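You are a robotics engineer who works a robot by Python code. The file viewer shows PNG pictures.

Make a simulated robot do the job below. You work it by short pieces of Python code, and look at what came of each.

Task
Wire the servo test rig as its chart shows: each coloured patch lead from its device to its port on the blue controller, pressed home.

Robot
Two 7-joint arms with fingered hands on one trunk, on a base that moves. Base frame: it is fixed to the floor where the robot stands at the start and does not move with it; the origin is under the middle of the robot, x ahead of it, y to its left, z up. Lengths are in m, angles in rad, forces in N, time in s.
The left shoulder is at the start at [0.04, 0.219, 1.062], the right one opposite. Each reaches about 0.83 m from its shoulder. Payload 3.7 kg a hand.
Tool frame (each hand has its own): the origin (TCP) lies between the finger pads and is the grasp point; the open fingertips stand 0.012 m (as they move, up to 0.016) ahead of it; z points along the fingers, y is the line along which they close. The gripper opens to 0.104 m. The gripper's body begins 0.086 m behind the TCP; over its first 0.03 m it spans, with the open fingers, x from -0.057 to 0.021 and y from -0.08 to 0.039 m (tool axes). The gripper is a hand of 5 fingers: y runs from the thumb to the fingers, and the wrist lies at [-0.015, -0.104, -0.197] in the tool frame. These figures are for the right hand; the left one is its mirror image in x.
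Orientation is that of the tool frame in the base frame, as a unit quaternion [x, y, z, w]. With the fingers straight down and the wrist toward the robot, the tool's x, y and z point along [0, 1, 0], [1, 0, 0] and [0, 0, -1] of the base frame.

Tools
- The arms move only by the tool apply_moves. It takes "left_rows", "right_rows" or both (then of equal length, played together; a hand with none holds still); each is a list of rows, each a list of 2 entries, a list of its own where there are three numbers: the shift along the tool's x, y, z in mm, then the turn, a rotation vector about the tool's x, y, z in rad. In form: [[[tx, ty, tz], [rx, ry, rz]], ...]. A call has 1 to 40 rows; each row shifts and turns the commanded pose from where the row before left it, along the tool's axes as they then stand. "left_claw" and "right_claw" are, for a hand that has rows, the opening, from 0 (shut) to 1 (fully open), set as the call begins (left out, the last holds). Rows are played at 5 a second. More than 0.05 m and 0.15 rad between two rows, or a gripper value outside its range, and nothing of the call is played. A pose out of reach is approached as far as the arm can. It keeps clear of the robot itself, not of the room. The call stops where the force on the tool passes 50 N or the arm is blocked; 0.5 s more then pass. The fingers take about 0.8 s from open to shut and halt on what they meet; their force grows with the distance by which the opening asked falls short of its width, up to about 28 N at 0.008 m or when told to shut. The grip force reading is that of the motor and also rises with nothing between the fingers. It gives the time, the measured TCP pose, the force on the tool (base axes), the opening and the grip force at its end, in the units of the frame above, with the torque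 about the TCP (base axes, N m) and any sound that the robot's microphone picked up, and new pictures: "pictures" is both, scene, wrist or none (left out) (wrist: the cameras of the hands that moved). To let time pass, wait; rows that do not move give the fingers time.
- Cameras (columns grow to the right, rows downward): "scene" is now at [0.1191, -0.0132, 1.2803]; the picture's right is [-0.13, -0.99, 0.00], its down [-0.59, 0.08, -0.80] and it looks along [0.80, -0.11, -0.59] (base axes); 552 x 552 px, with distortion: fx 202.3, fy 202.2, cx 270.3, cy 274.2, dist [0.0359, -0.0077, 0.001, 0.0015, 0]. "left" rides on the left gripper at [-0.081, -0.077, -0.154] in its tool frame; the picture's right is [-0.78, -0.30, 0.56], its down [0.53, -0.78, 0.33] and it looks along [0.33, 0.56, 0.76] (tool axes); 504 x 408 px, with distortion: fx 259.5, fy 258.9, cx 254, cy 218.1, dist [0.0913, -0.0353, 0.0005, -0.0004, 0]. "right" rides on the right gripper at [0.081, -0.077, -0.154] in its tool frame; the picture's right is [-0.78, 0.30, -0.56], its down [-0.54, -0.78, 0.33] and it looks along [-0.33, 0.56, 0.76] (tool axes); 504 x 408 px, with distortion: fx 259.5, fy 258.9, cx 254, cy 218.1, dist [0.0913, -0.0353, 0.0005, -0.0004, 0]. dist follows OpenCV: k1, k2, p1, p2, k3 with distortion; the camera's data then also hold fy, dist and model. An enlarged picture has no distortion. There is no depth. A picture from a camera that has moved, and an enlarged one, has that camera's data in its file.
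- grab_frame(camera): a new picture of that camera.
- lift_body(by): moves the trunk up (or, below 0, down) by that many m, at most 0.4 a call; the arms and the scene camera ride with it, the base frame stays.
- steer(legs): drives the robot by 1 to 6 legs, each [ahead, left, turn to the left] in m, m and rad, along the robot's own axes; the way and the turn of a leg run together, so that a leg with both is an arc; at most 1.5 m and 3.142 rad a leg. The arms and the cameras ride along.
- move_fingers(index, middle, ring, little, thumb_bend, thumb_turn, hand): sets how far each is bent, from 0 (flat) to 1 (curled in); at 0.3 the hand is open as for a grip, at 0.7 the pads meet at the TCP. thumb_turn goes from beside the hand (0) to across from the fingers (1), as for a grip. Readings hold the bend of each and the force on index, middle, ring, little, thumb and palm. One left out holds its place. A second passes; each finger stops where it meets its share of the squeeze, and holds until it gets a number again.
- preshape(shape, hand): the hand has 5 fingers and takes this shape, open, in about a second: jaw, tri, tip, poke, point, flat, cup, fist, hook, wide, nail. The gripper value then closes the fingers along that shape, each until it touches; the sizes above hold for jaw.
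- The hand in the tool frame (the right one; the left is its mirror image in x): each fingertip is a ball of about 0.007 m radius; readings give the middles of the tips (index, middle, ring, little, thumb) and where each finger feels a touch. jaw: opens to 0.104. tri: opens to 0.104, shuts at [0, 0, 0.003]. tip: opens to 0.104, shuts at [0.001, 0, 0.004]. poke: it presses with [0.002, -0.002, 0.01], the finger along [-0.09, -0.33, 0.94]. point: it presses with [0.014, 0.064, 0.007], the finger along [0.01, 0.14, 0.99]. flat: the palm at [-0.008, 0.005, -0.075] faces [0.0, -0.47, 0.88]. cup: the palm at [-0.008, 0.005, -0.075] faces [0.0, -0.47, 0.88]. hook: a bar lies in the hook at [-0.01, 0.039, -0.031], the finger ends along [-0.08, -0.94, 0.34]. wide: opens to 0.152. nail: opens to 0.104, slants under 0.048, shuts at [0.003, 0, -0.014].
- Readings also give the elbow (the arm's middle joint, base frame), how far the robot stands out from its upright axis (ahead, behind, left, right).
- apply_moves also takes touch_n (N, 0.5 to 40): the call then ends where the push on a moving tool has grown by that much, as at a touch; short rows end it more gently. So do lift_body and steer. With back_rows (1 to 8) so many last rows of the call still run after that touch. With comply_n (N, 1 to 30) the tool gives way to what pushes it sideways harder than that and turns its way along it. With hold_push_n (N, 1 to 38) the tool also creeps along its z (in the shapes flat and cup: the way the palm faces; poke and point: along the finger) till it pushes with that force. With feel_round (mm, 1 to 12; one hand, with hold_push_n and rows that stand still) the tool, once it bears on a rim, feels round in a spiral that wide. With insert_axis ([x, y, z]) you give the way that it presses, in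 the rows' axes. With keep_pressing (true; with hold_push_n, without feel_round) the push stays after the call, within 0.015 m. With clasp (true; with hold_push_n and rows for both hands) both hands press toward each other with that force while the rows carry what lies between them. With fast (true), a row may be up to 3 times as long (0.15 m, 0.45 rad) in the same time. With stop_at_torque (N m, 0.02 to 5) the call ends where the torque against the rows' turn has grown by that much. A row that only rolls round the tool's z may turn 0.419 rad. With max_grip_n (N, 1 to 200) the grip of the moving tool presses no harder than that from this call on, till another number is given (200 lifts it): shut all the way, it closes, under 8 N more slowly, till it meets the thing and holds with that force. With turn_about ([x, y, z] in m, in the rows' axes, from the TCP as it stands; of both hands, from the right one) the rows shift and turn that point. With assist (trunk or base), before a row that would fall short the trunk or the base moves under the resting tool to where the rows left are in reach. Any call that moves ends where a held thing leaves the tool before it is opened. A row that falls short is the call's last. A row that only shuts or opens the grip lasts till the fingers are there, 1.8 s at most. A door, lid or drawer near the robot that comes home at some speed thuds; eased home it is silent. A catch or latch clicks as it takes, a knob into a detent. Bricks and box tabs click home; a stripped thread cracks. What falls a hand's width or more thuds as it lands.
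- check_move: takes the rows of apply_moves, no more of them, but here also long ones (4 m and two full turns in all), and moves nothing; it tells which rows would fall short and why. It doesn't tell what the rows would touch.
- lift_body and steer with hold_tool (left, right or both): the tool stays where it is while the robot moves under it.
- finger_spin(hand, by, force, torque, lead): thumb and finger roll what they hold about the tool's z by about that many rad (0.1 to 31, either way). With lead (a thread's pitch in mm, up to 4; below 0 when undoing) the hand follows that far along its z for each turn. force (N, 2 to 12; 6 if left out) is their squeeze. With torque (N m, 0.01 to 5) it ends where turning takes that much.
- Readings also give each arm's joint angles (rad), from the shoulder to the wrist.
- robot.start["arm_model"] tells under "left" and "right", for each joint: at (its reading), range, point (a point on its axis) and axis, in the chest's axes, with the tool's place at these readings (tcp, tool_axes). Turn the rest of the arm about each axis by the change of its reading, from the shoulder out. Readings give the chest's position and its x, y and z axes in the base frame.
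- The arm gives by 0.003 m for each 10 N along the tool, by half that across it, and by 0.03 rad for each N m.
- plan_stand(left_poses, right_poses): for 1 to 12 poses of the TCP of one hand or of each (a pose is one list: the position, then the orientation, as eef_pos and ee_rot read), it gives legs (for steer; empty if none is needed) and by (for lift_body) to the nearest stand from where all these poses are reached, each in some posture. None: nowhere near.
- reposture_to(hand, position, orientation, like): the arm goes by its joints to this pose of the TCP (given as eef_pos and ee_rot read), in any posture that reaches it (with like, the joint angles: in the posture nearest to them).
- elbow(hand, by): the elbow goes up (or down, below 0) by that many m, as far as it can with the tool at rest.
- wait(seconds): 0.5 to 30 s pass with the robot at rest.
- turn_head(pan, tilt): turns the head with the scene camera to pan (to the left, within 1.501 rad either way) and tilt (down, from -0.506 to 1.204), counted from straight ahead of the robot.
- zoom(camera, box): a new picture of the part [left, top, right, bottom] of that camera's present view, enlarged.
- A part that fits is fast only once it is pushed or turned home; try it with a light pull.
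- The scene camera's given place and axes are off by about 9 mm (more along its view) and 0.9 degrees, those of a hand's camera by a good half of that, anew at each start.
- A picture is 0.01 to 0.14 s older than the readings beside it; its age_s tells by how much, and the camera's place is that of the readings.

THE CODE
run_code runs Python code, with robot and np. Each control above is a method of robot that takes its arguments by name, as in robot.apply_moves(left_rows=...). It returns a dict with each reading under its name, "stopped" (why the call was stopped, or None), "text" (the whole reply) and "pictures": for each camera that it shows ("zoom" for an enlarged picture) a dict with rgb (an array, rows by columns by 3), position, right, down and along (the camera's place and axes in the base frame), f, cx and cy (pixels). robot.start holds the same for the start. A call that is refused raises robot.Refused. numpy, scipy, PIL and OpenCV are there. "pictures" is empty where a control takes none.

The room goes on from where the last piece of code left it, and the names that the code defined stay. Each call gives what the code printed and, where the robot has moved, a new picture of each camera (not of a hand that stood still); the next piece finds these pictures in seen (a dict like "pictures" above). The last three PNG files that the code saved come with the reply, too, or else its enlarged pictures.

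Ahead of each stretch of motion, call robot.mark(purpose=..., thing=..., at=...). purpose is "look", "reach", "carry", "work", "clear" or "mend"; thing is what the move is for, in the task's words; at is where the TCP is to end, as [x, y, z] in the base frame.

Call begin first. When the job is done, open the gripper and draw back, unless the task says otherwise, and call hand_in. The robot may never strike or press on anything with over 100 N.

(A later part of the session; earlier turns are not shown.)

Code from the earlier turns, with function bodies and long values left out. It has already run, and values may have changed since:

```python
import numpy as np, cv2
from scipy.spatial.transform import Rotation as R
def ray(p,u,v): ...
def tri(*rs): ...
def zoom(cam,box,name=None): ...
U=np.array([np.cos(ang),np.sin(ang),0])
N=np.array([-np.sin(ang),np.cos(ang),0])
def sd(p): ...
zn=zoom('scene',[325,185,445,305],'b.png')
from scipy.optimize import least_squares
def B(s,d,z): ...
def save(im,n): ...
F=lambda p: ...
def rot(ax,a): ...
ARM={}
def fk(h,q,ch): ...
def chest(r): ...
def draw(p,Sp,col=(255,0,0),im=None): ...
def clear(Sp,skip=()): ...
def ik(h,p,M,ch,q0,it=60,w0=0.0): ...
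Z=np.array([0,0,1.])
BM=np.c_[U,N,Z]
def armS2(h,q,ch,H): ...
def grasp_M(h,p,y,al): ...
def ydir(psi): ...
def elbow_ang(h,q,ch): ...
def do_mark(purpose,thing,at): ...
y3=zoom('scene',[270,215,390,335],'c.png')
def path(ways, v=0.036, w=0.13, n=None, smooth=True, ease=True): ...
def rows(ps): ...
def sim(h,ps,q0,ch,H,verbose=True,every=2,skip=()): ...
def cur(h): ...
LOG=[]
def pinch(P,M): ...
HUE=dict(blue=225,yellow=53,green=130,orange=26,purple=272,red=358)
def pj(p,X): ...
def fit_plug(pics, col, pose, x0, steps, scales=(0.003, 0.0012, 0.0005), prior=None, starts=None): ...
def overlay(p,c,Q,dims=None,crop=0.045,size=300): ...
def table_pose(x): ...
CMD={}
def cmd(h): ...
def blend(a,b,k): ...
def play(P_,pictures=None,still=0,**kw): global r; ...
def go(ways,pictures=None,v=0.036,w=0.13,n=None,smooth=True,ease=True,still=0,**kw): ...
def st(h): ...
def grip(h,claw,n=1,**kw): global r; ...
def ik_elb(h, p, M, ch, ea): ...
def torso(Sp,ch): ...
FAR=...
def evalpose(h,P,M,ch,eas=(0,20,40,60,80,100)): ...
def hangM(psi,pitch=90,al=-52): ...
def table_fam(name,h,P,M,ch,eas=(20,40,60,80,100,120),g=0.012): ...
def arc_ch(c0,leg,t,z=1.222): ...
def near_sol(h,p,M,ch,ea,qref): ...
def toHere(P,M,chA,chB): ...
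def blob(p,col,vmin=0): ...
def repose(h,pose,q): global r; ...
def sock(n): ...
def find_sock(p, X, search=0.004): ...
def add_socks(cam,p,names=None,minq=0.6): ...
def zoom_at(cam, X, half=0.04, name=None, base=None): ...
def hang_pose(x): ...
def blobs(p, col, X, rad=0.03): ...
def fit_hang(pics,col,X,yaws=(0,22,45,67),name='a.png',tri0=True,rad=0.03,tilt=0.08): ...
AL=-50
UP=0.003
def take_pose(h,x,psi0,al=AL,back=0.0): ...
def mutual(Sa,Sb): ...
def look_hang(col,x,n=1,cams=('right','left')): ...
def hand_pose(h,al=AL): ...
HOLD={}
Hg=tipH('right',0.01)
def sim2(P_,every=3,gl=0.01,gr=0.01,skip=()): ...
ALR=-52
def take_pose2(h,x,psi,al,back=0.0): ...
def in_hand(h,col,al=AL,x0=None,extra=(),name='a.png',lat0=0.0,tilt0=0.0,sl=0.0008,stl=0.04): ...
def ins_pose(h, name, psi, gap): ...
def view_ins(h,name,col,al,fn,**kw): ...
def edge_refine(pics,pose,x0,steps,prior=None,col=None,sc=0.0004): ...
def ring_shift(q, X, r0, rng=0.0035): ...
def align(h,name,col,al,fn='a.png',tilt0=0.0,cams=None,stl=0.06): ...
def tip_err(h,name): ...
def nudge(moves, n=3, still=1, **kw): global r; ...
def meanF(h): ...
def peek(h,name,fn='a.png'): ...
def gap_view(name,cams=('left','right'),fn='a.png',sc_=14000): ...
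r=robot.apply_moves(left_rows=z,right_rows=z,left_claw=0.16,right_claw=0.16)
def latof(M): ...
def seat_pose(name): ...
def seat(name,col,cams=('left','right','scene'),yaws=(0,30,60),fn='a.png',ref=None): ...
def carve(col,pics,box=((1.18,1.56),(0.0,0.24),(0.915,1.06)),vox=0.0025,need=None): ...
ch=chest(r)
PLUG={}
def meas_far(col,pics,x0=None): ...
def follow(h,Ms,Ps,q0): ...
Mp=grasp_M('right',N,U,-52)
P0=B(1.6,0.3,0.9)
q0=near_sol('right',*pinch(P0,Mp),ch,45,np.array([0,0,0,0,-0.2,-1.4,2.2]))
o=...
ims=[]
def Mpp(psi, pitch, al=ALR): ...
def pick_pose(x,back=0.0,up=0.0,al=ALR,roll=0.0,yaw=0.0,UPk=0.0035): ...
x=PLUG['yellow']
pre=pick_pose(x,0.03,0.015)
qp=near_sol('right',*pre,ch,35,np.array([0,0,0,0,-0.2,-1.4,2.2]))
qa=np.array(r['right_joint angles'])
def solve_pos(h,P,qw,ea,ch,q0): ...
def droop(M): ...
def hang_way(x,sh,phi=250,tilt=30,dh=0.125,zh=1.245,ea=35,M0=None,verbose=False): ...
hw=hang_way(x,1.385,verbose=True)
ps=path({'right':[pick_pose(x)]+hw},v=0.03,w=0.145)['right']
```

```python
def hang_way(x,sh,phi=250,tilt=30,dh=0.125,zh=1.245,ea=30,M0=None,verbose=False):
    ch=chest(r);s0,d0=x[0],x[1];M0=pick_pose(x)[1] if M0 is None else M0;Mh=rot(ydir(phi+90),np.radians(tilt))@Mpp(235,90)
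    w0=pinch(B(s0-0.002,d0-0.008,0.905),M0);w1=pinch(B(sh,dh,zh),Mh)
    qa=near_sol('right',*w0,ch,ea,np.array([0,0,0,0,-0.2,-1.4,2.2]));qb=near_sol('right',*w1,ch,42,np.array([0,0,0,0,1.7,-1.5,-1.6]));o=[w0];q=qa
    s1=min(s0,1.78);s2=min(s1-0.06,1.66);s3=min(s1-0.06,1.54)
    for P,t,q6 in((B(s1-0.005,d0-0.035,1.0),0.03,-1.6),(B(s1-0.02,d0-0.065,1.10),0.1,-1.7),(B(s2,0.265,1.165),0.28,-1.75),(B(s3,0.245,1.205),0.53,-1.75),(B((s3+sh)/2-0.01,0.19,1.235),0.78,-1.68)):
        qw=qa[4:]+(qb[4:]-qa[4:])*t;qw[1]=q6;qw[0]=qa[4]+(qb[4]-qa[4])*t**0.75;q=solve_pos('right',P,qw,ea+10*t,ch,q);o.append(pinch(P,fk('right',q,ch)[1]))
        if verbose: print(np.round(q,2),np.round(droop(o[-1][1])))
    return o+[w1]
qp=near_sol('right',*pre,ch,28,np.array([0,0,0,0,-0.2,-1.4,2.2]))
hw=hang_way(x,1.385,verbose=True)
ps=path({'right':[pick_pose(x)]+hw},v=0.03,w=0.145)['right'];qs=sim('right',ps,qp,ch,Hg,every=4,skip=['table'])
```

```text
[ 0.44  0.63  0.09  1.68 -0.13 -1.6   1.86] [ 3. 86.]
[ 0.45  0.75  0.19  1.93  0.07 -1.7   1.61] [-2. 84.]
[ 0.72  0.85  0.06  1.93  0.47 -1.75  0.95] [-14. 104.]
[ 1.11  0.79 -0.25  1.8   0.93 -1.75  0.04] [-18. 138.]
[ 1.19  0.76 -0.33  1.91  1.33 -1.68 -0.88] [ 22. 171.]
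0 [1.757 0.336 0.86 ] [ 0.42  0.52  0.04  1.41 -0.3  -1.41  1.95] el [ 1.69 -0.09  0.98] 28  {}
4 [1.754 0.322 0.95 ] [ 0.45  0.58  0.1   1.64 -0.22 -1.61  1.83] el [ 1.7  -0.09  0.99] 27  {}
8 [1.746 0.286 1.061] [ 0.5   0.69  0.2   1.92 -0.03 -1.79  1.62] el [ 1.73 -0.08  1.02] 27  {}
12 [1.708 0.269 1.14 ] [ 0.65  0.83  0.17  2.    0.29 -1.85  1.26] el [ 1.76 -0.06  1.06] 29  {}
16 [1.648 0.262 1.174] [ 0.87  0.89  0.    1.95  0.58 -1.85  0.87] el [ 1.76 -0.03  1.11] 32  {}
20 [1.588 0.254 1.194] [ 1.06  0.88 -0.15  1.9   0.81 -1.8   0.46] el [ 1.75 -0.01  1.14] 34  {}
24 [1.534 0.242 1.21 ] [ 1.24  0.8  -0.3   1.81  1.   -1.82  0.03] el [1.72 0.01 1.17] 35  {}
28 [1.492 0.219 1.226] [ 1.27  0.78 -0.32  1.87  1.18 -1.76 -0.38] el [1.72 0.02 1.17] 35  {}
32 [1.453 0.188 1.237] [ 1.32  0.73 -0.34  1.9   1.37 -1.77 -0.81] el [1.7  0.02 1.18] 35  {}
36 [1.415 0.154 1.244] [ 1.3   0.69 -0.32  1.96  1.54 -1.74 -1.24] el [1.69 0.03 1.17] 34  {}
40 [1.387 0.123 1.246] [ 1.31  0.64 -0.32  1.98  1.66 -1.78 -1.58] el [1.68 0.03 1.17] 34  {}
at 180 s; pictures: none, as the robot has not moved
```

```python
col='yellow';x=PLUG[col];pre=pick_pose(x,0.03,0.015)
qp=near_sol('right',*pre,ch,18,np.array([0,0,0,0,-0.2,-1.4,2.2]))
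do_mark('reach','yellow lead',pick_pose(x)[0])
repose('right',pre,qp);print(elbow_ang('right',r['right_joint angles'],chest(r)))
def look_far(col,fn='a.png'):
    x0=PLUG[col];q=zoom_at('right',B(x0[0],x0[1],0.856),0.045);x,sc=meas_far(col,[q],x0)
    x,sc2=edge_refine([q],table_pose,x,[.001,.001,2],None,col);PLUG[col]=x
    print(col,'was',x0,'now',x,round(sc));p,M=cur('right');q2=dict(q,rgb=draw(q,[np.r_[p+M@r['right_fingertips'][k],0.007] for k in(0,4)]));save(overlay(q2,*table_pose(x),crop=0.045,size=400),fn);return x
x=look_far(col)
```

```text
reposed None [ 0.43  0.41  0.17  1.41 -0.41 -1.37  1.84] [0.436, 0.382, 0.204, 1.41, -0.443, -1.361, 1.817] elb [ 1.6488 -0.0914  0.9632] [ 0.0002  0.0005 -0.0002]
15.192227560548663
yellow was [ 1.7572  0.3416 87.7471] now [ 1.7583  0.343  89.1472] 31
at 185 s; pictures: scene, right, a.png
```

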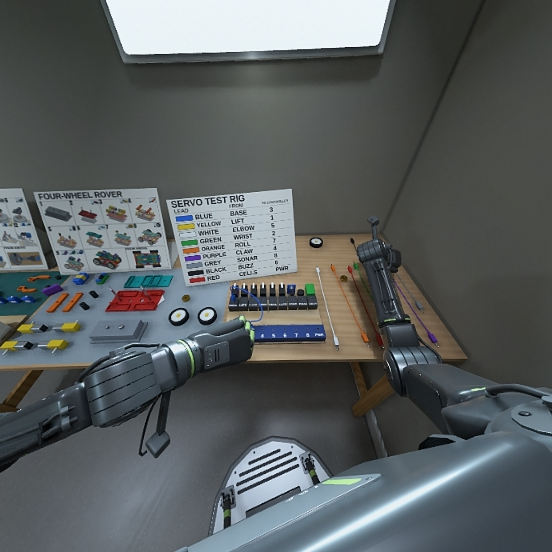

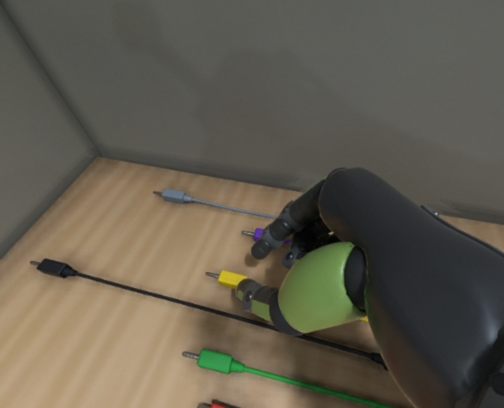

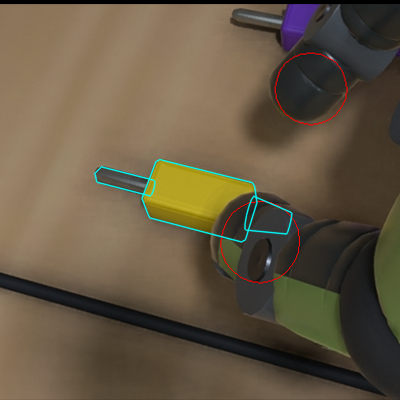

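```python
def pick(col,al=ALR,roll=0.0,yaw=0.0,claw=0.2):
    global r
    x=PLUG[col];kw=dict(al=al,roll=roll,yaw=yaw)
    go({'right':[pick_pose(x,0.006,0.016,**kw),pick_pose(x,0,0.008,**kw)]},v=0.012,right_claw=claw)
    p,M=pick_pose(x,**kw);c=cmd('right');ps=[c]+[(p+0.001*k*Z,M) for k in(6,4,2.5,1,0,-1)]
    play({'right':ps},touch_n=3);st('right')
    grip('right',0.0,n=5,max_grip_n=24);st('right')
def lift(col,al=ALR):
    x=PLUG[col];p,M=cur('right');c,Q=table_pose(x);Q0=hand_pose('right',al)[1];x0=Q0.T@(M.T@(c-p)-[0,0,0.003])
    go({'right':[(p+0.045*Z-0.008*N-0.003*U,M)]},v=0.014);st('right')
    HOLD['right']=in_hand('right',col,al,x0=np.r_[x0,0,0,-0.03],lat0=x0[2]);print('expected',x0*1000)
pick(col);do_mark('carry','yellow lead',hw[-1][0]);lift(col)
```

```text
right off by [ 0.0001  0.0013 -0.0032] 0.002
STOPPED stopped in row 6 (right hand): the force on the tool changed by as much as was asked; the 
t 188.2 right pinch [1.7565 0.3382 0.8599] F [0.1 0.3 2.5] ff [0.1, 0.0, 0.1, 0.0, 1.9, 0.0] open 0.023 grip 0.1 {'right_touch': [None, None, None, None, [-0.0059, -0.02, 0.0104]]}
t 189.9 right pinch [1.7562 0.3381 0.8596] F [ 0.8 -0.7 -0.4] ff [10.7, 0.0, 0.0, 0.0, 10.9, 0.0] open 0.006 grip 10.4 {'right_mean force': [-0.42, 0.15, 1.3], 'right_touch': [[0.0016, 0.0048, 0.0039], None, None, None, [0.0008, -0.0056, 0.0027]]}
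right off by [0.001  0.0025 0.0011] 0.003
t 191.5 right pinch [1.7542 0.3326 0.9057] F [ 0.  -0.2 -0.9] ff [10.3, 0.0, 0.0, 0.0, 10.3, 0.1] open 0.0059 grip 11.0 {'right_touch': [[0.0024, 0.005, 0.0043], None, None, None, [0.0001, -0.0058, 0.0031]]}
in hand right mm [ 3.3 -1.8  3.9] deg [18.7 -0.2 -6.1] score 24 tip [1.7501 0.3615 0.9022]
expected [4.9597 1.9568 3.3665]
at 192 s; pictures: scene, right, a.png
```

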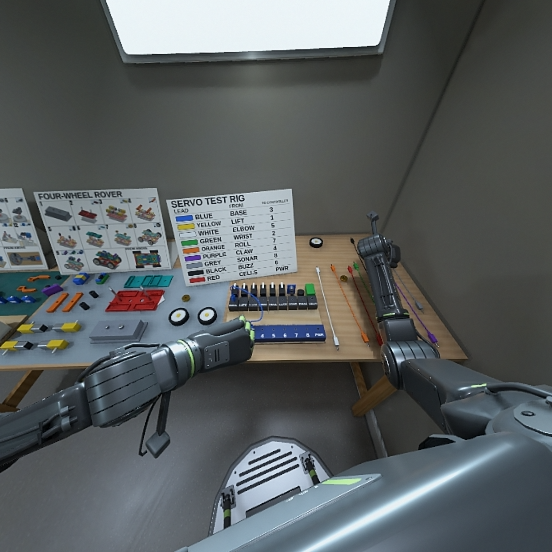

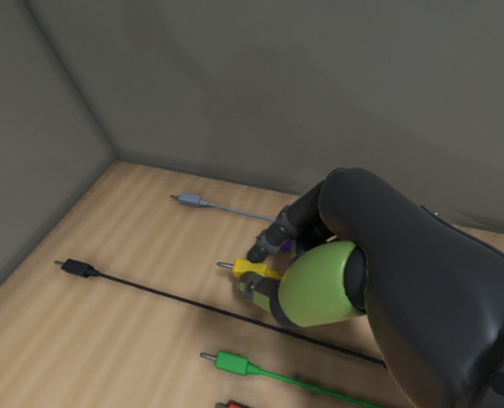

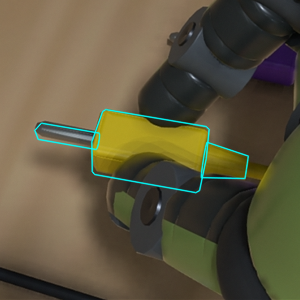

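```python
def shaped(ps,k=5):
    ext=[ps[0]]*(k-1)+list(ps)+[ps[-1]]*(k-1);o=[]
    for i in range(len(ps)+k-1):
        w_=ext[i:i+k];o.append((np.mean([a[0] for a in w_],0),R.from_matrix(np.array([a[1] for a in w_])).mean().as_matrix()))
    return o
def carry(col,sh,run=True,**kw):
    x=PLUG[col];hw=hang_way(x,sh,M0=cur('right')[1],**kw)
    for v in(0.033,0.038,0.044,0.049):
        ps=shaped(path({'right':[cmd('right')]+hw[1:]},v=v,w=0.148,ease=False)['right'])
        if len(ps)<=41: break
    P_={'right':ps};sim2(P_,gl=0.016);c=robot.check_move(right_rows=rows(ps[:41]))['text'].split('\n')[0];print(c,len(ps)-1)
    if run and c.startswith('every'):
        do_mark('carry',col+' lead',hw[-1][0]);play(P_);st('right');print(r['right_joint angles'],sd(np.array(r['right_elbow'])))
    return P_
P_=carry(col,1.385,run=False)
```

```text
right 39 rows; end q [ 1.17  0.64 -0.28  2.    1.59 -1.76 -1.68] elbow 33 min|q6| 1.35 {'table': (0.0487, 0, 0), 'margin': (0.21, 0, 13)}
every row is in reach 39
at 192 s; pictures: scene
```

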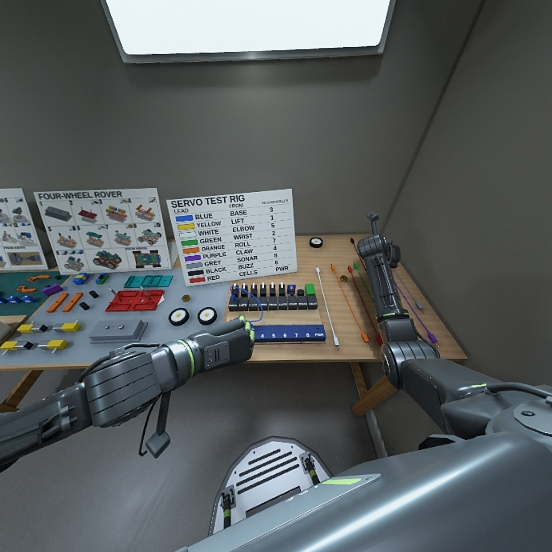

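```python
do_mark('carry','yellow lead',P_['right'][-1][0]);play(P_);st('right');print(r['right_joint angles'],sd(np.array(r['right_elbow'])))
zz=zoom('scene',[190,130,400,340],'a.png')
```

```text
t 199.7 right pinch [1.3852 0.1236 1.2444] F [ 0.7  0.8 -0.8] ff [10.2, 0.0, 0.0, 0.0, 10.2, 0.0] open 0.0059 grip 10.6 {'right_touch': [[0.002, 0.005, 0.0042], None, None, None, [0.003, -0.0058, 0.0032]]}
[1.173, 0.684, -0.319, 2.011, 1.614, -1.705, -1.677] [1.6894 0.0178 1.1421]
at 200 s; pictures: scene, right, a.png
```

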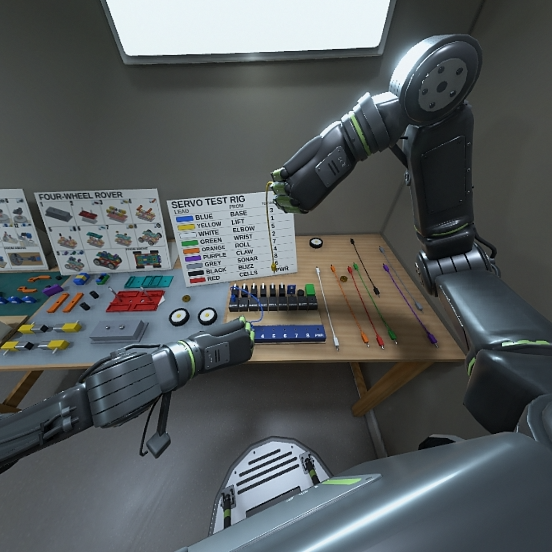

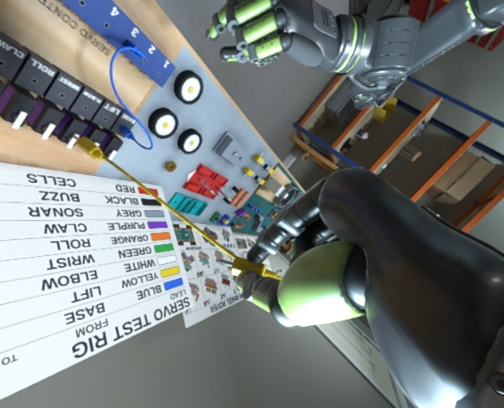

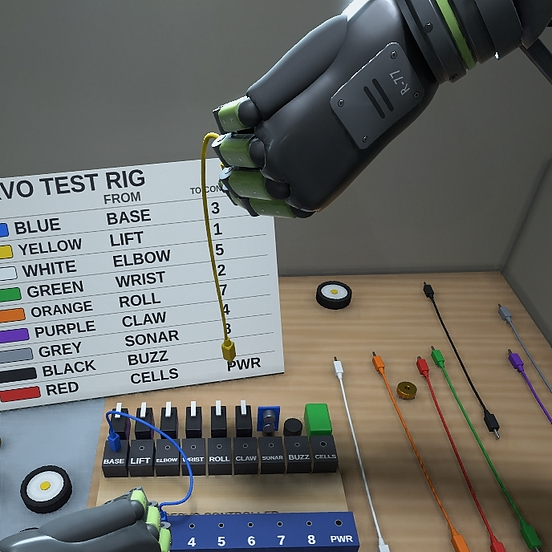

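```python
def settle(col,X,cams=('scene','right'),rad=0.06,maxn=14,tol=0.0012):
    bases={c:robot.grab_frame(camera=c)['pictures'][c] for c in cams};last=None;n=0
    for i in range(maxn):
        pics=[zoom_at(c,X,rad+0.01,base=bases[c]) for c in cams];Y,e=tri(*[ray(p,*blobs(p,col,X,rad)) for p in pics])
        if last is not None and np.linalg.norm(Y-last)<tol and e[0]<0.003:
            n+=1
            if n>=2: break
        else: n=0
        last=Y
    print('settled after',i,sd(Y),np.round(e[0],4));return Y
Xb=settle(col,B(1.36,0.10,1.03))
xb=look_hang(col,np.r_[sd(Xb),0,0,10],1,('scene','right'))
```

```text
settled after 2 [1.3579 0.1373 1.0137] 0.0015
hanging yellow [  1.3576   0.1372   1.017   -0.0133   0.0126 -17.4458] score 31
at 204 s; pictures: a.png
```

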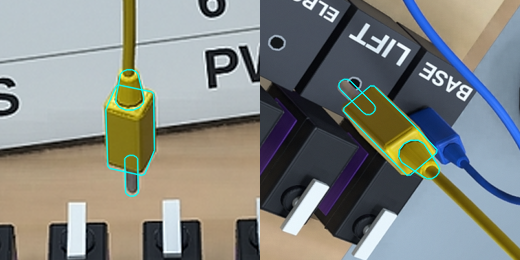

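```python
r=robot.wait(seconds=0.5)
Xb=settle(col,B(1.36,0.12,1.02),maxn=3)
xb2=look_hang(col,np.r_[sd(Xb),0,0,-17],1,('scene','right'))
```

```text
settled after 2 [1.3578 0.1372 1.0141] 0.0013
hanging yellow [  1.3575   0.137    1.0168  -0.0149   0.0149 -17.8376] score 30
at 204 s; pictures: scene, a.png
```

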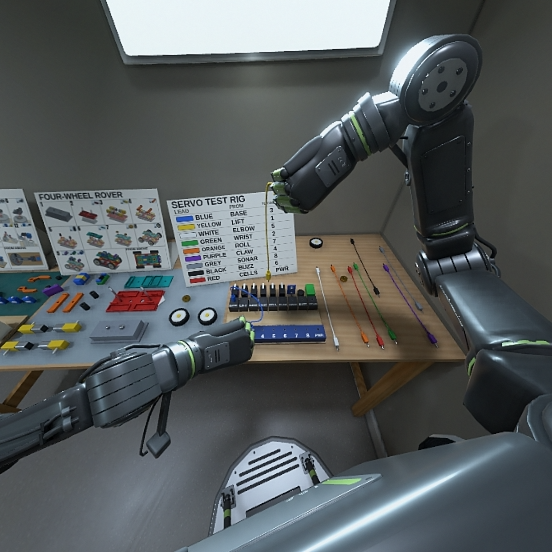

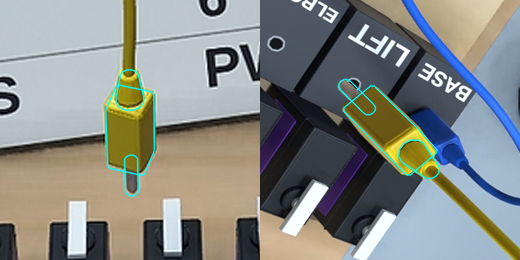

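```python
def approach_take(col,x,psi0=0):
    w2=take_pose('left',x,psi0);w1=take_pose('left',x,psi0,back=0.045)
    P_=path({'left':[cmd('left'),w1,w2]},v=0.024,w=0.1);sim2(P_,gl=0.024)
    do_mark('reach',col+' lead',w2[0]);play(P_,left_claw=0.32,still=2)
    return check_take(col,x)
def check_take(col,x):
    Xb=B(*x[:3]);pics=[zoom_at('left',Xb,0.035)]
    pr=lambda y:0.5*(((y[0]-x[0])/0.002)**2+((y[1]-x[1])/0.002)**2+((y[2]-x[2])/0.003)**2+((y[3]-x[3])/0.04)**2+((y[4]-x[4])/0.04)**2+((y[5]-x[5])/8)**2)
    y,sc=fit_plug(pics,col,hang_pose,x,[.002,.002,.002,.04,.04,8],scales=(0.002,0.0008),prior=pr);y,sc=edge_refine(pics,hang_pose,y,[.001,.001,.001,.03,.03,5],pr,col)
    p,M=cur('left');q=pics[0];q2=dict(q,rgb=draw(q,[np.r_[p+M@r['left_fingertips'][k],0.007] for k in(0,4)]));save(overlay(q2,*hang_pose(y),crop=0.036,size=300),'a.png')
    c,Q=hang_pose(y);err=BM.T@(c-Q[:,0]*UP-(p+M@[0,0,0.003]))*1000;print('plug',np.round(y,4),'sc %.0f'%sc,'pinch should move by mm',np.round(err,1));return y,err
xb,err=approach_take(col,xb2)
```

```text
left 10 rows; end q [ 1.22  0.36 -1.33  1.72  1.35 -0.7  -1.23] elbow 72 min|q6| 0.70 {'torso': (0.046, 47, 0), 'margin': (0.05, 0, 0)}
plug [  1.3601   0.1357   1.0185   0.0264   0.0059 -39.7561] sc 72 pinch should move by mm [ 2.3 -1.3  3. ]
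at 208 s; pictures: scene, left, a.png
```

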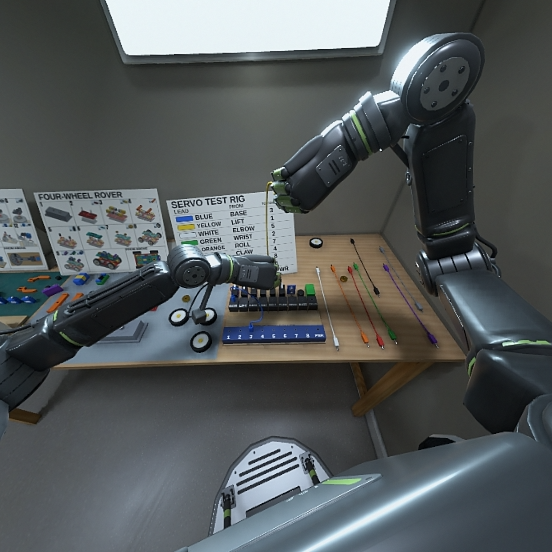

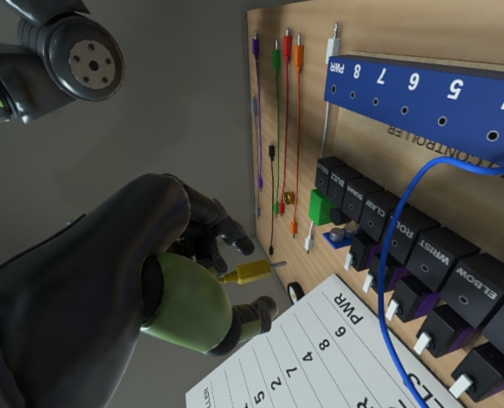

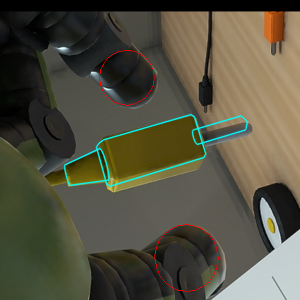

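```python
def colp(rgb,col):
    hsv=cv2.cvtColor(cv2.GaussianBlur(rgb,(0,0),0.8).astype(np.float32)/255,cv2.COLOR_RGB2HSV);h_,s_,v_=hsv[...,0],hsv[...,1],hsv[...,2]
    sg=lambda x:1/(1+np.exp(-np.clip(x,-30,30)))
    if col in HUE:
        dh=np.abs((h_-HUE[col]+180)%360-180);wd={'orange':12,'yellow':11,'red':15}.get(col,26);s0={'orange':0.66,'yellow':0.42,'red':0.45,'purple':0.3,'green':0.33}.get(col,0.42)
        return sg((wd-dh)/2)*sg((s_-s0)/0.035)*sg((v_-0.08)/0.02)
    if col=='white': return sg((0.18-s_)/0.025)*sg((v_-0.36)/0.03)
    if col=='black': return sg((0.2-v_)/0.02)
    if col=='grey': return sg((30-np.abs(h_-214))/4)*sg((s_-0.1)/0.02)*sg((0.45-s_)/0.03)*sg((v_-0.18)/0.02)
def check_take(col,x):
    Xb=B(*x[:3]);pics=[zoom_at('left',Xb,0.035)]
    pr=lambda y:0.5*(((y[0]-x[0])/0.0015)**2+((y[1]-x[1])/0.0015)**2+((y[2]-x[2])/0.003)**2+((y[3]-x[3])/0.04)**2+((y[4]-x[4])/0.04)**2+((y[5]-x[5])/3)**2)
    y,sc=fit_plug(pics,col,hang_pose,x,[.002,.002,.002,.04,.04,3],scales=(0.002,0.0008),prior=pr);y,sc=edge_refine(pics,hang_pose,y,[.001,.001,.001,.03,.03,3],pr,col)
    p,M=cur('left');q=pics[0];q2=dict(q,rgb=draw(q,[np.r_[p+M@r['left_fingertips'][k],0.007] for k in(0,4)]));save(overlay(q2,*hang_pose(y),crop=0.036,size=300),'a.png')
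    c,Q=hang_pose(y);err=BM.T@(c-Q[:,0]*UP-(p+M@[0,0,0.003]))*1000;print('plug',np.round(y,4),'sc %.0f'%sc,'pinch should move by mm',np.round(err,1));return y,err
xb,err=check_take(col,xb2)
```

```text
plug [  1.3588   0.1354   1.0187  -0.0021   0.0254 -22.0822] sc 98 pinch should move by mm [ 1.  -1.7  3.2]
at 208 s; pictures: a.png
```

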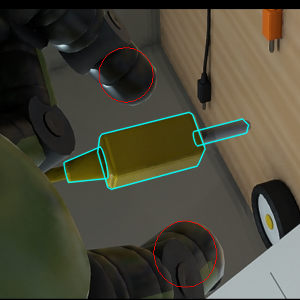

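```python
def take(col,err):
    e=np.array(err)*[0.6,0.6,1]
    if np.abs(e).max()>1.2: nudge({'left':e},n=1,still=0)
    grip('left',0.0,n=6,max_grip_n=24);st('left');HOLD['left']=in_hand('left',col,AL,name='a.png')
take(col,err)
HOLD['right']=in_hand('right',col,ALR,x0=np.array([0.004,-0.0005,0.0034,0,0,-0.08]),lat0=0.0034,name='b.png')
def plan_down(dev,ctl,psiR=235,psiL=0,gap=0.010,zl=0.10):
    cl,cr=cmd('left'),cmd('right');eL=ins_pose('left',ctl,psiL,gap);eR=ins_pose('right',dev,psiR,gap)
    hL=ins_pose('left',ctl,psiL,zl);hL=(hL[0]-0.012*N,hL[1]);mL=blend(cl,hL,0.55);mL=(mL[0]*[1,1,0]+Z*max(cl[0][2],hL[0][2])-0.01*N,mL[1])
    wl=[mL,hL,ins_pose('left',ctl,psiL,0.04),eL]
    hR=ins_pose('right',dev,psiR,0.13);hR=(hR[0]+0.012*N,hR[1]);m2=ins_pose('right',dev,psiR,0.06);wr=[hR,(m2[0]+0.006*N,m2[1]),eR]
    P_=path({'left':[cl]+wl,'right':[cr]+wr},v=0.024,w=0.1);sim2(P_)
    print('span',[round(float(np.linalg.norm(a[0]-b[0])),2) for a,b in zip(P_['left'],P_['right'])][::2],robot.check_move(left_rows=rows(P_['left']),right_rows=rows(P_['right']))['text'].split('\n')[0]);return P_
P_=plan_down('dev1','ctl0',235,15)
```

```text
t 211.1 left pinch [1.3588 0.1359 1.0215] F [-0.6  0.3  0.4] ff [23.1, 0.0, 0.0, 0.0, 23.1, 0.1] open 0.0039 grip 24.1 {'left_mean force': [-0.01, 0.09, -0.16], 'left_touch': [[-0.0008, 0.0028, 0.0036], None, None, None, [0.0003, -0.0081, 0.0022]]}
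in hand left mm [ 1.3 -3.8  0.7] deg [ 5.8  0.9 -8.1] score 33 tip [1.3514 0.1384 0.995 ]
in hand right mm [ 4.4 -0.9  3.2] deg [-3.8  1.2  0.6] score 24 tip [1.3887 0.1413 1.2194]
left 18 rows; end q [ 0.6   0.64 -1.18  2.16  0.13 -0.81 -0.21] elbow 59 min|q6| 0.71 {'margin': (0.16, 0, 11), 'ctl': (0.0288, 0, 18)}
right 18 rows; end q [ 0.53  0.43 -0.47  1.6   1.44 -1.19 -2.08] elbow 36 min|q6| 1.19 {'margin': (0.3, 0, 0), 'servo': (0.0204, 0, 18), 'dev': (0.0326, 12, 18)}
between arms (0.038, 50, 21, 18)
span [0.22, 0.21, 0.18, 0.16, 0.14, 0.14, 0.13, 0.12, 0.11, 0.11] every row is in reach
at 211 s; pictures: scene, left, a.png, b.png
```

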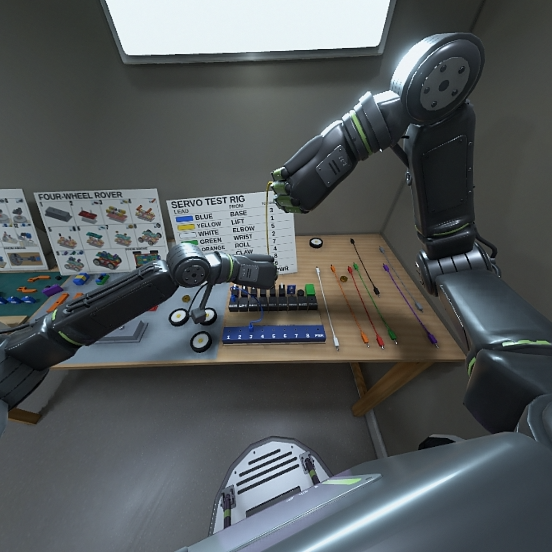

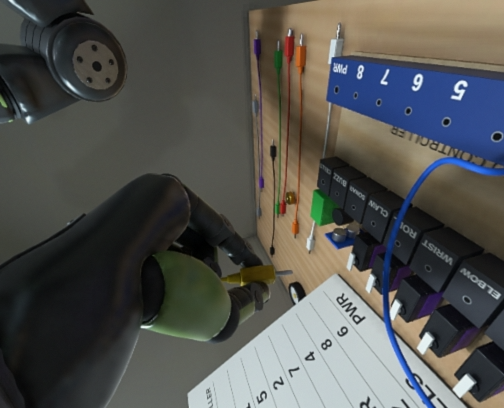

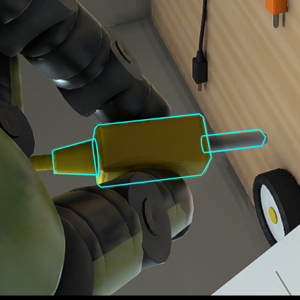

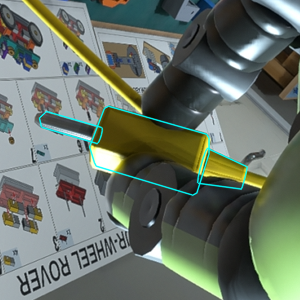

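```python
def align2(col,dev,ctl,**kw):
    a=align('left',ctl,col,AL,None,**kw);b=align('right',dev,col,ALR,None,**kw);save(np.vstack([a,b]),'a.png')
do_mark('carry','yellow lead',P_['left'][-1][0]);play(P_,still=1);st('left');st('right')
align2(col,'dev1','ctl0');zz=zoom('scene',[200,240,310,350],'b.png')
```

```text
right off by [0.0021 0.0015 0.0014] 0.006
t 216.0 left pinch [1.2439 0.0555 0.917 ] F [ 0.5 -0.3  0.4] ff [23.1, 0.0, 0.0, 0.0, 23.1, 0.0] open 0.0035 grip 24.3 {'left_touch': [[-0.001, 0.0032, 0.0043], None, None, None, [0.0004, -0.0084, 0.003]]}
t 216.0 right pinch [1.2766 0.1596 0.9212] F [ 0.6 -1.2  0. ] ff [10.1, 0.0, 0.1, 0.0, 10.1, 0.0] open 0.0064 grip 10.6 {'right_touch': [[0.0016, 0.0053, 0.0039], None, None, None, [0.0017, -0.0057, 0.0029]]}
left ctl0 [('left', [-0.3, 0.6], 1.25), ('right', [-0.9, -0.3], 1.04)] hand mm [ 0.9 -3.5  1.1] deg [  6.5  -0.6 -10.2] sc 84 | tip-socket mm [ 0.3 -0.5 10. ] axis [-0.023 -0.031]
right dev1 [('right', [-0.6, -0.0], 1.41), ('left', [-0.5, 0.7], 1.02)] hand mm [ 5.7 -0.8  4. ] deg [ 0.3  4.8 -3.5] sc 62 | tip-socket mm [ 4.   2.5 10.2] axis [0.097 0.019]
at 216 s; pictures: scene, right, left, a.png, b.png
```

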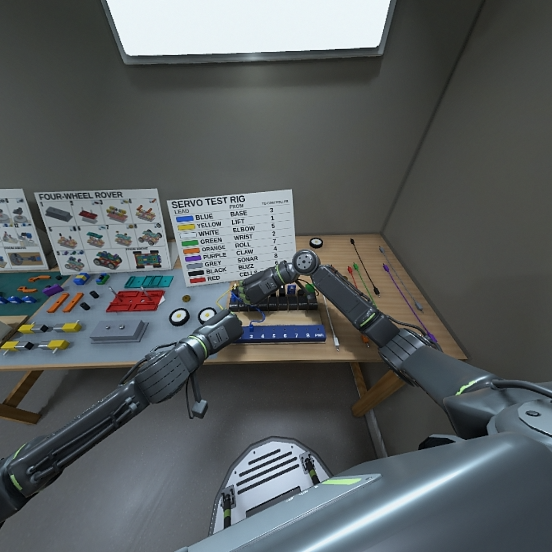

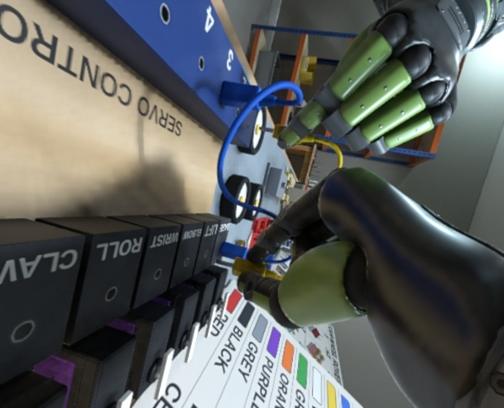

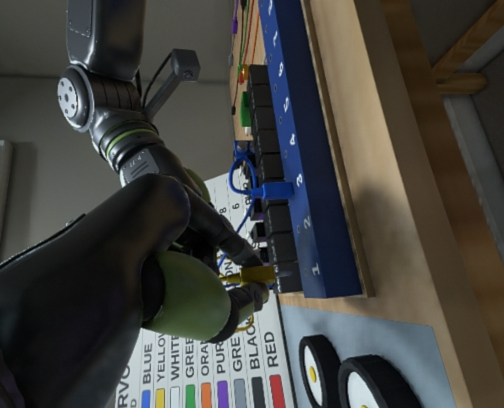

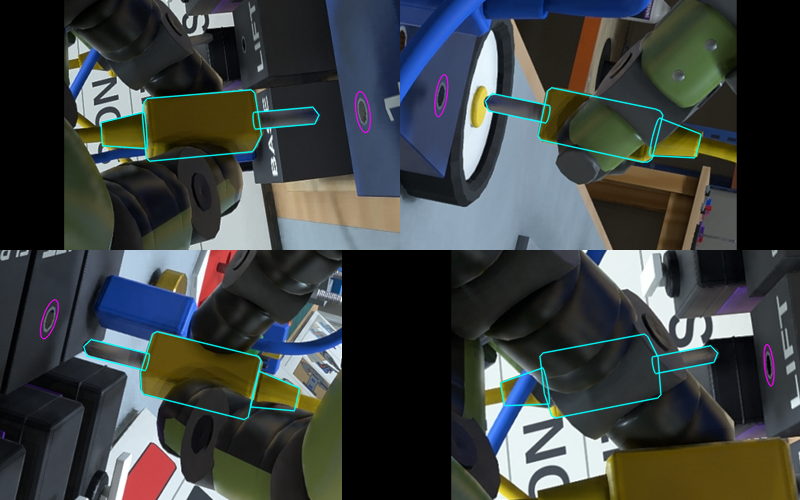

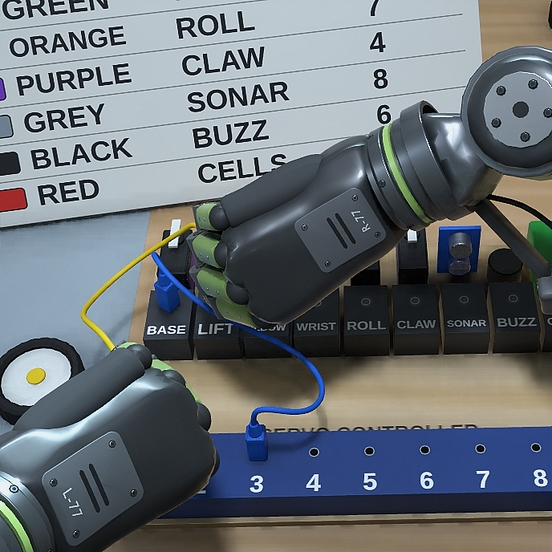

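```python
import inspect
do_mark('carry','yellow lead',ins_pose('right','dev1',235,0.004)[0])
go({'left':[ins_pose('left','ctl0',15,0.004)],'right':[ins_pose('right','dev1',235,0.004)]},v=0.006,still=1)
st('left');st('right')
align2('yellow','dev1','ctl0')
```

```text
t 216.9 left pinch [1.2414 0.0545 0.9106] F [0.1 0.6 0.3] ff [23.3, 0.0, 0.0, 0.1, 23.3, 0.0] open 0.0019 grip 23.9 {'left_touch': [[-0.0012, 0.0038, 0.0041], None, None, None, [0.001, -0.0085, 0.0025]]}
t 216.9 right pinch [1.2764 0.1598 0.9153] F [-0.7  0.9 -0.3] ff [10.0, 0.0, 0.1, 0.1, 10.1, 0.0] open 0.0064 grip 11.0 {'right_touch': [[0.0019, 0.0055, 0.0042], None, None, None, [0.0014, -0.0063, 0.0034]]}
left ctl0 [('left', [-0.5, -0.5], 1.16), ('right', [2.5, 3.5], 0.19)] hand mm [ 0.9 -2.5  0.7] deg [  5.8  -0.1 -10.6] sc 78 | tip-socket mm [-0.9  0.1  3.5] axis [-0.008  0.003]
right dev1 [('right', [0.0, -0.0], 1.19), ('left', [-0.6, -0.4], 0.91)] hand mm [ 5.4 -0.3  3.7] deg [-1.3  5.  -3.5] sc 60 | tip-socket mm [0.6 1.  4.7] axis [ 0.002 -0.005]
at 217 s; pictures: scene, right, left, a.png
```

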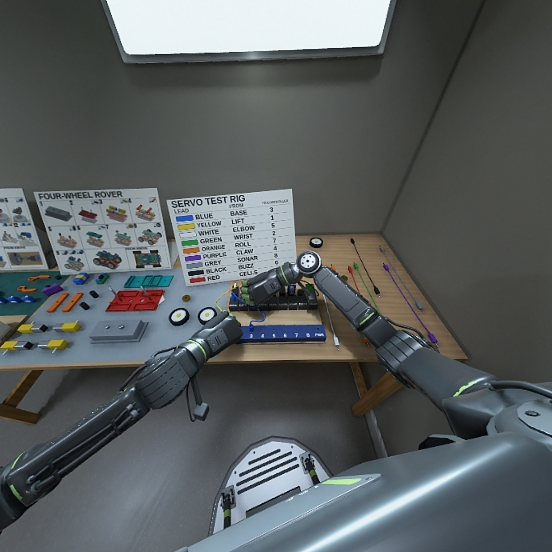

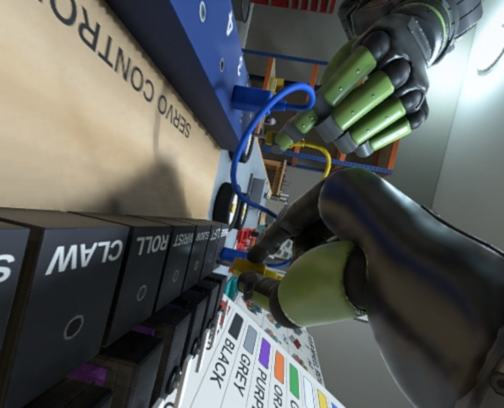

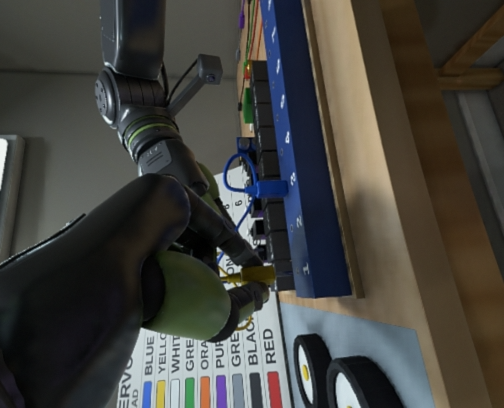

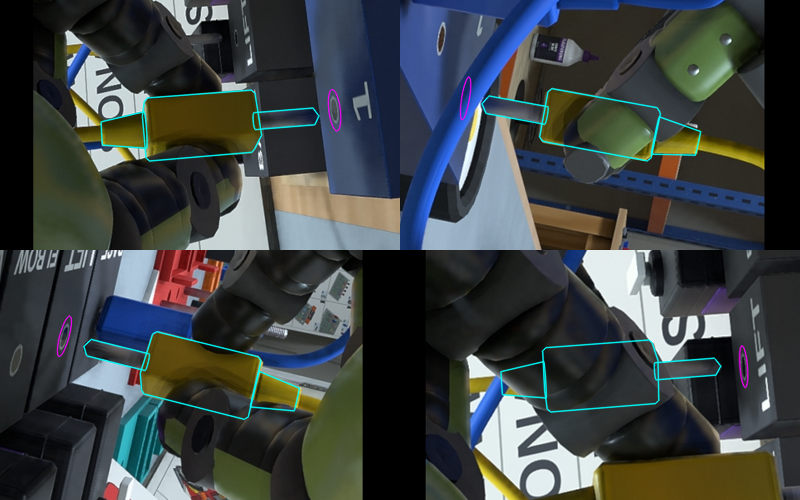

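```python
nudge({'left':[0.8,-0.1,-2],'right':[-0.6,-1.0,-3]},n=2)
align2('yellow','dev1','ctl0')
```

```text
left ctl0 [('left', [-0.4, 1.2], 0.86), ('right', [2.4, 2.1], 0.24)] hand mm [ 1.  -3.   2.3] deg [  5.9   0.  -10.4] sc 77 | tip-socket mm [ 0.3 -0.6  1.6] axis [-0.008  0.005]
right dev1 [('right', [0.3, -0.1], 0.98), ('left', [2.3, -3.0], 0.68)] hand mm [ 5.3 -1.1  4.9] deg [-1.6  5.1 -3.7] sc 52 | tip-socket mm [-1.3  0.   0.9] axis [ 0.005 -0.002]
at 218 s; pictures: scene, right, a.png
```

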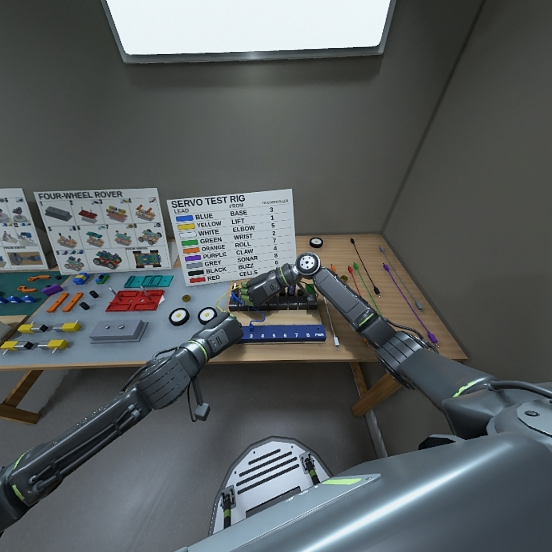

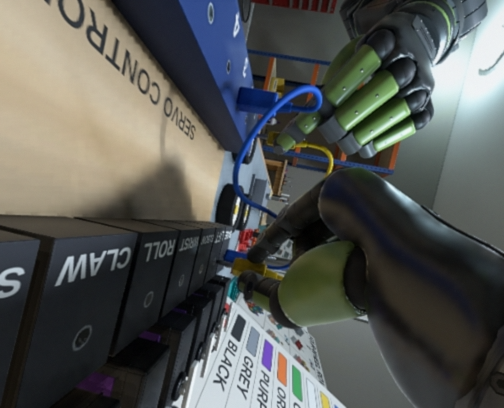

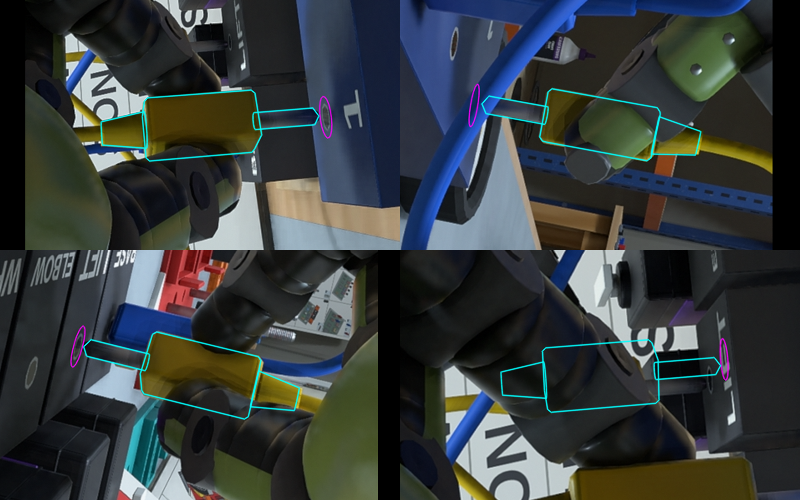

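```python
a=peek('right','dev1',None);b=peek('left','ctl0',None)
save(np.hstack([a,b]),'a.png')
st('left');st('right')
```

```text
t 217.6 left pinch [1.2425 0.0554 0.9089] F [-0.5  0.1  1. ] ff [23.4, 0.0, 0.0, 0.0, 23.3, 0.0] open 0.0018 grip 23.7 {'left_touch': [[-0.0007, 0.0028, 0.003], None, None, None, [0.0008, -0.0078, 0.0027]]}
t 217.6 right pinch [1.275  0.1574 0.9113] F [ 0.8  0.1 -0.4] ff [10.0, 0.0, 0.0, 0.0, 10.1, 0.0] open 0.0064 grip 10.5 {'right_touch': [[0.0024, 0.0049, 0.004], None, None, None, [0.002, -0.0049, 0.0024]]}
at 218 s; pictures: a.png
```

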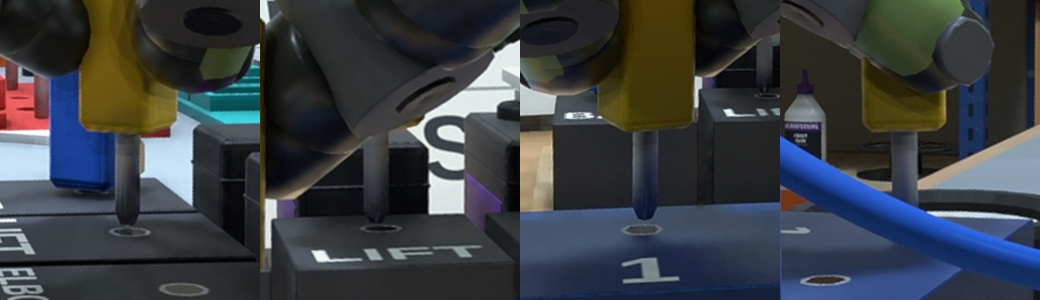

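```python
def insert(h,name,corr=(0,0),depth=23,n=13,tn=12):
    global r
    M=cur(h)[1];T=lambda v:[[float(x) for x in M.T@BM@np.array(v,float)],[0,0,0]]
    rw=[T([corr[0],corr[1],-0.6])]+[T([0,0,-(depth-0.6)/n])]*n;CMD.pop(h,None)
    do_mark('work',col+' lead',ins_pose(h,name,0,-0.014)[0]*[0,0,1]+cur(h)[0]*[1,1,0])
    r=robot.apply_moves(**{h+'_rows':rw},touch_n=tn);LOG.append(r)
    print('stopped',r['stopped'],'heard',r.get('heard'),'tip',np.round(tip_err(h,name),1));st(h)
insert('right','dev1',(0.6,0.3))
peek('right','dev1');
```

```text
stopped stopped in row 14 (right hand): the force on the tool changed by as much as was asked; the commanded pose now lies on the row's line, as far along as the tool got heard None tip [ -1.6   0.2 -12. ]
t 221.1 right pinch [1.2749 0.1575 0.8983] F [0.3 0.5 3.4] ff [22.8, 0.1, 0.0, 0.1, 23.1, 0.0] open 0.0045 grip 23.9 {'right_touch': [[0.0012, 0.0066, 0.0038], None, None, None, [-0.0008, -0.0053, 0.0029]]}
at 221 s; pictures: scene, right, a.png
```

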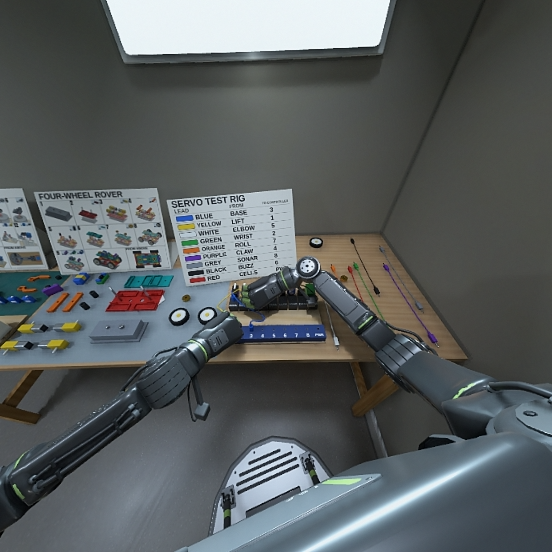

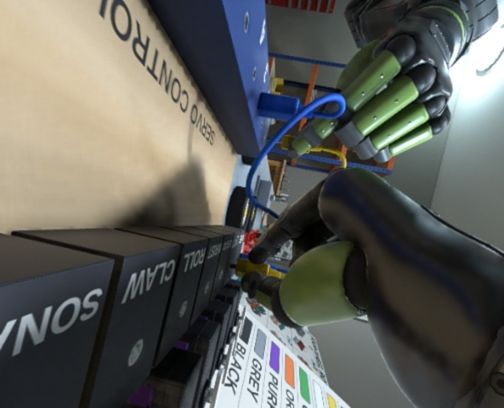

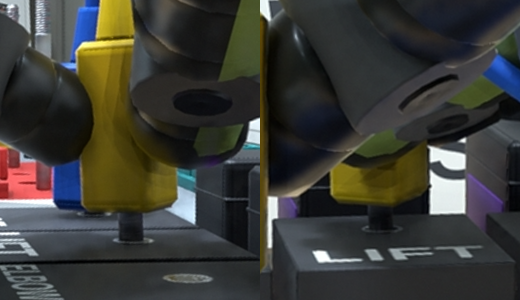

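```python
print(r['text'][:1500])
im=seat('dev1','yellow',cams=('right','left'),fn=None)
save(im,'a.png')
p,M=cur('right');print(sd(p), np.round(BM.T@r['right_contact_torque'],3) if 'right_contact_torque' in r else [k for k in r if 'orque' in k])
```

```text
time: 221.1
left_eef_pos: [1.2565, -0.4177, 0.9111]
left_ee_rot: [0.704, 0.567, 0.386, -0.185]
left_contact_force: [0.1, 0.3, -0.2]
left_torque: [0.01, 0.04, -0.02]
left_opening: 0.0018
left_gripper_force: 23.9
left_shape: tip
left_bend: [0.68, 1.0, 1.0, 1.0, 0.66, 1.0]
left_finger forces: [23.4, 0.0, 0.1, 0.0, 23.4, 0.0]
left_fingertips: [[-0.0014, 0.0071, 0.0036], [0.0085, -0.0025, -0.0598], [0.025, -0.0043, -0.065], [0.0364, -0.0061, -0.0707], [0.0028, -0.012, 0.0012]]
left_touch: [[-0.0005, 0.0028, 0.0039], -, -, -, [0.0014, -0.0077, 0.0027]]
left_joint angles: [0.541, 0.634, -1.15, 2.145, 0.056, -0.754, -0.199]
left_elbow: [0.8001, -0.5109, 0.9959]
right_eef_pos: [1.3469, -0.3582, 0.8999]
right_ee_rot: [0.696, -0.535, -0.402, -0.26]
right_contact_force: [0.5, 0.2, 3.4]
right_torque: [-0.02, 0.06, 0.03]
right_opening: 0.0045
right_gripper_force: 23.9
right_shape: tip
right_bend: [0.67, 1.0, 1.0, 1.0, 0.68, 1.0]
right_finger forces: [22.8, 0.1, 0.0, 0.1, 23.1, 0.0]
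right_fingertips: [[0.0011, 0.0092, 0.0041], [-0.008, -0.0031, -0.0592], [-0.0249, -0.004, -0.0658], [-0.0372, -0.0053, -0.0711], [-0.0011, -0.01, 0.0025]]
right_touch: [[0.0012, 0.0066, 0.0038], -, -, -, [-0.0008, -0.0053, 0.0029]]
right_joint angles: [0.504, 0.405, -0.436, 1.457, 1.6, -1.211, -2.318]
right_elbow: [1.4839, -0.7693, 0.9733]
right joints allow a turn about the tool's z of: [1.745, -3.665]
trunk travel left (down, up): [-0.459, 0.013]
robot x, y, heading: [1.0943, -0.8309, 1.192]
stands out: [0.54
dev1 yellow gap mm 3.7 yaw 61 tilt [0.03 0.04] sc 16
[1.2771 0.1561 0.8999] ['left_torque', 'right_torque']
at 221 s; pictures: a.png
```

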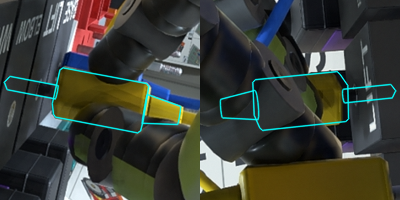

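```python
nudge({'right':[0,0,-11]},n=7,still=0,touch_n=12)
print(r.get('heard'),np.round(tip_err('right','dev1'),1));st('right')
peek('right','dev1');
```

```text
STOPPED stopped in row 7 (right hand): the force on the tool changed by as much as was asked; the commanded 
None [ -0.2   0.2 -15.4]
t 223.3 right pinch [1.2762 0.1575 0.895 ] F [ 1.1 -1.4  2.4] ff [23.4, 0.0, 0.1, 0.0, 23.4, 0.1] open 0.0041 grip 23.8 {'right_touch': [[0.0004, 0.0055, 0.004], None, None, None, [-0.0015, -0.0053, 0.0021]]}
at 223 s; pictures: scene, right, a.png
```

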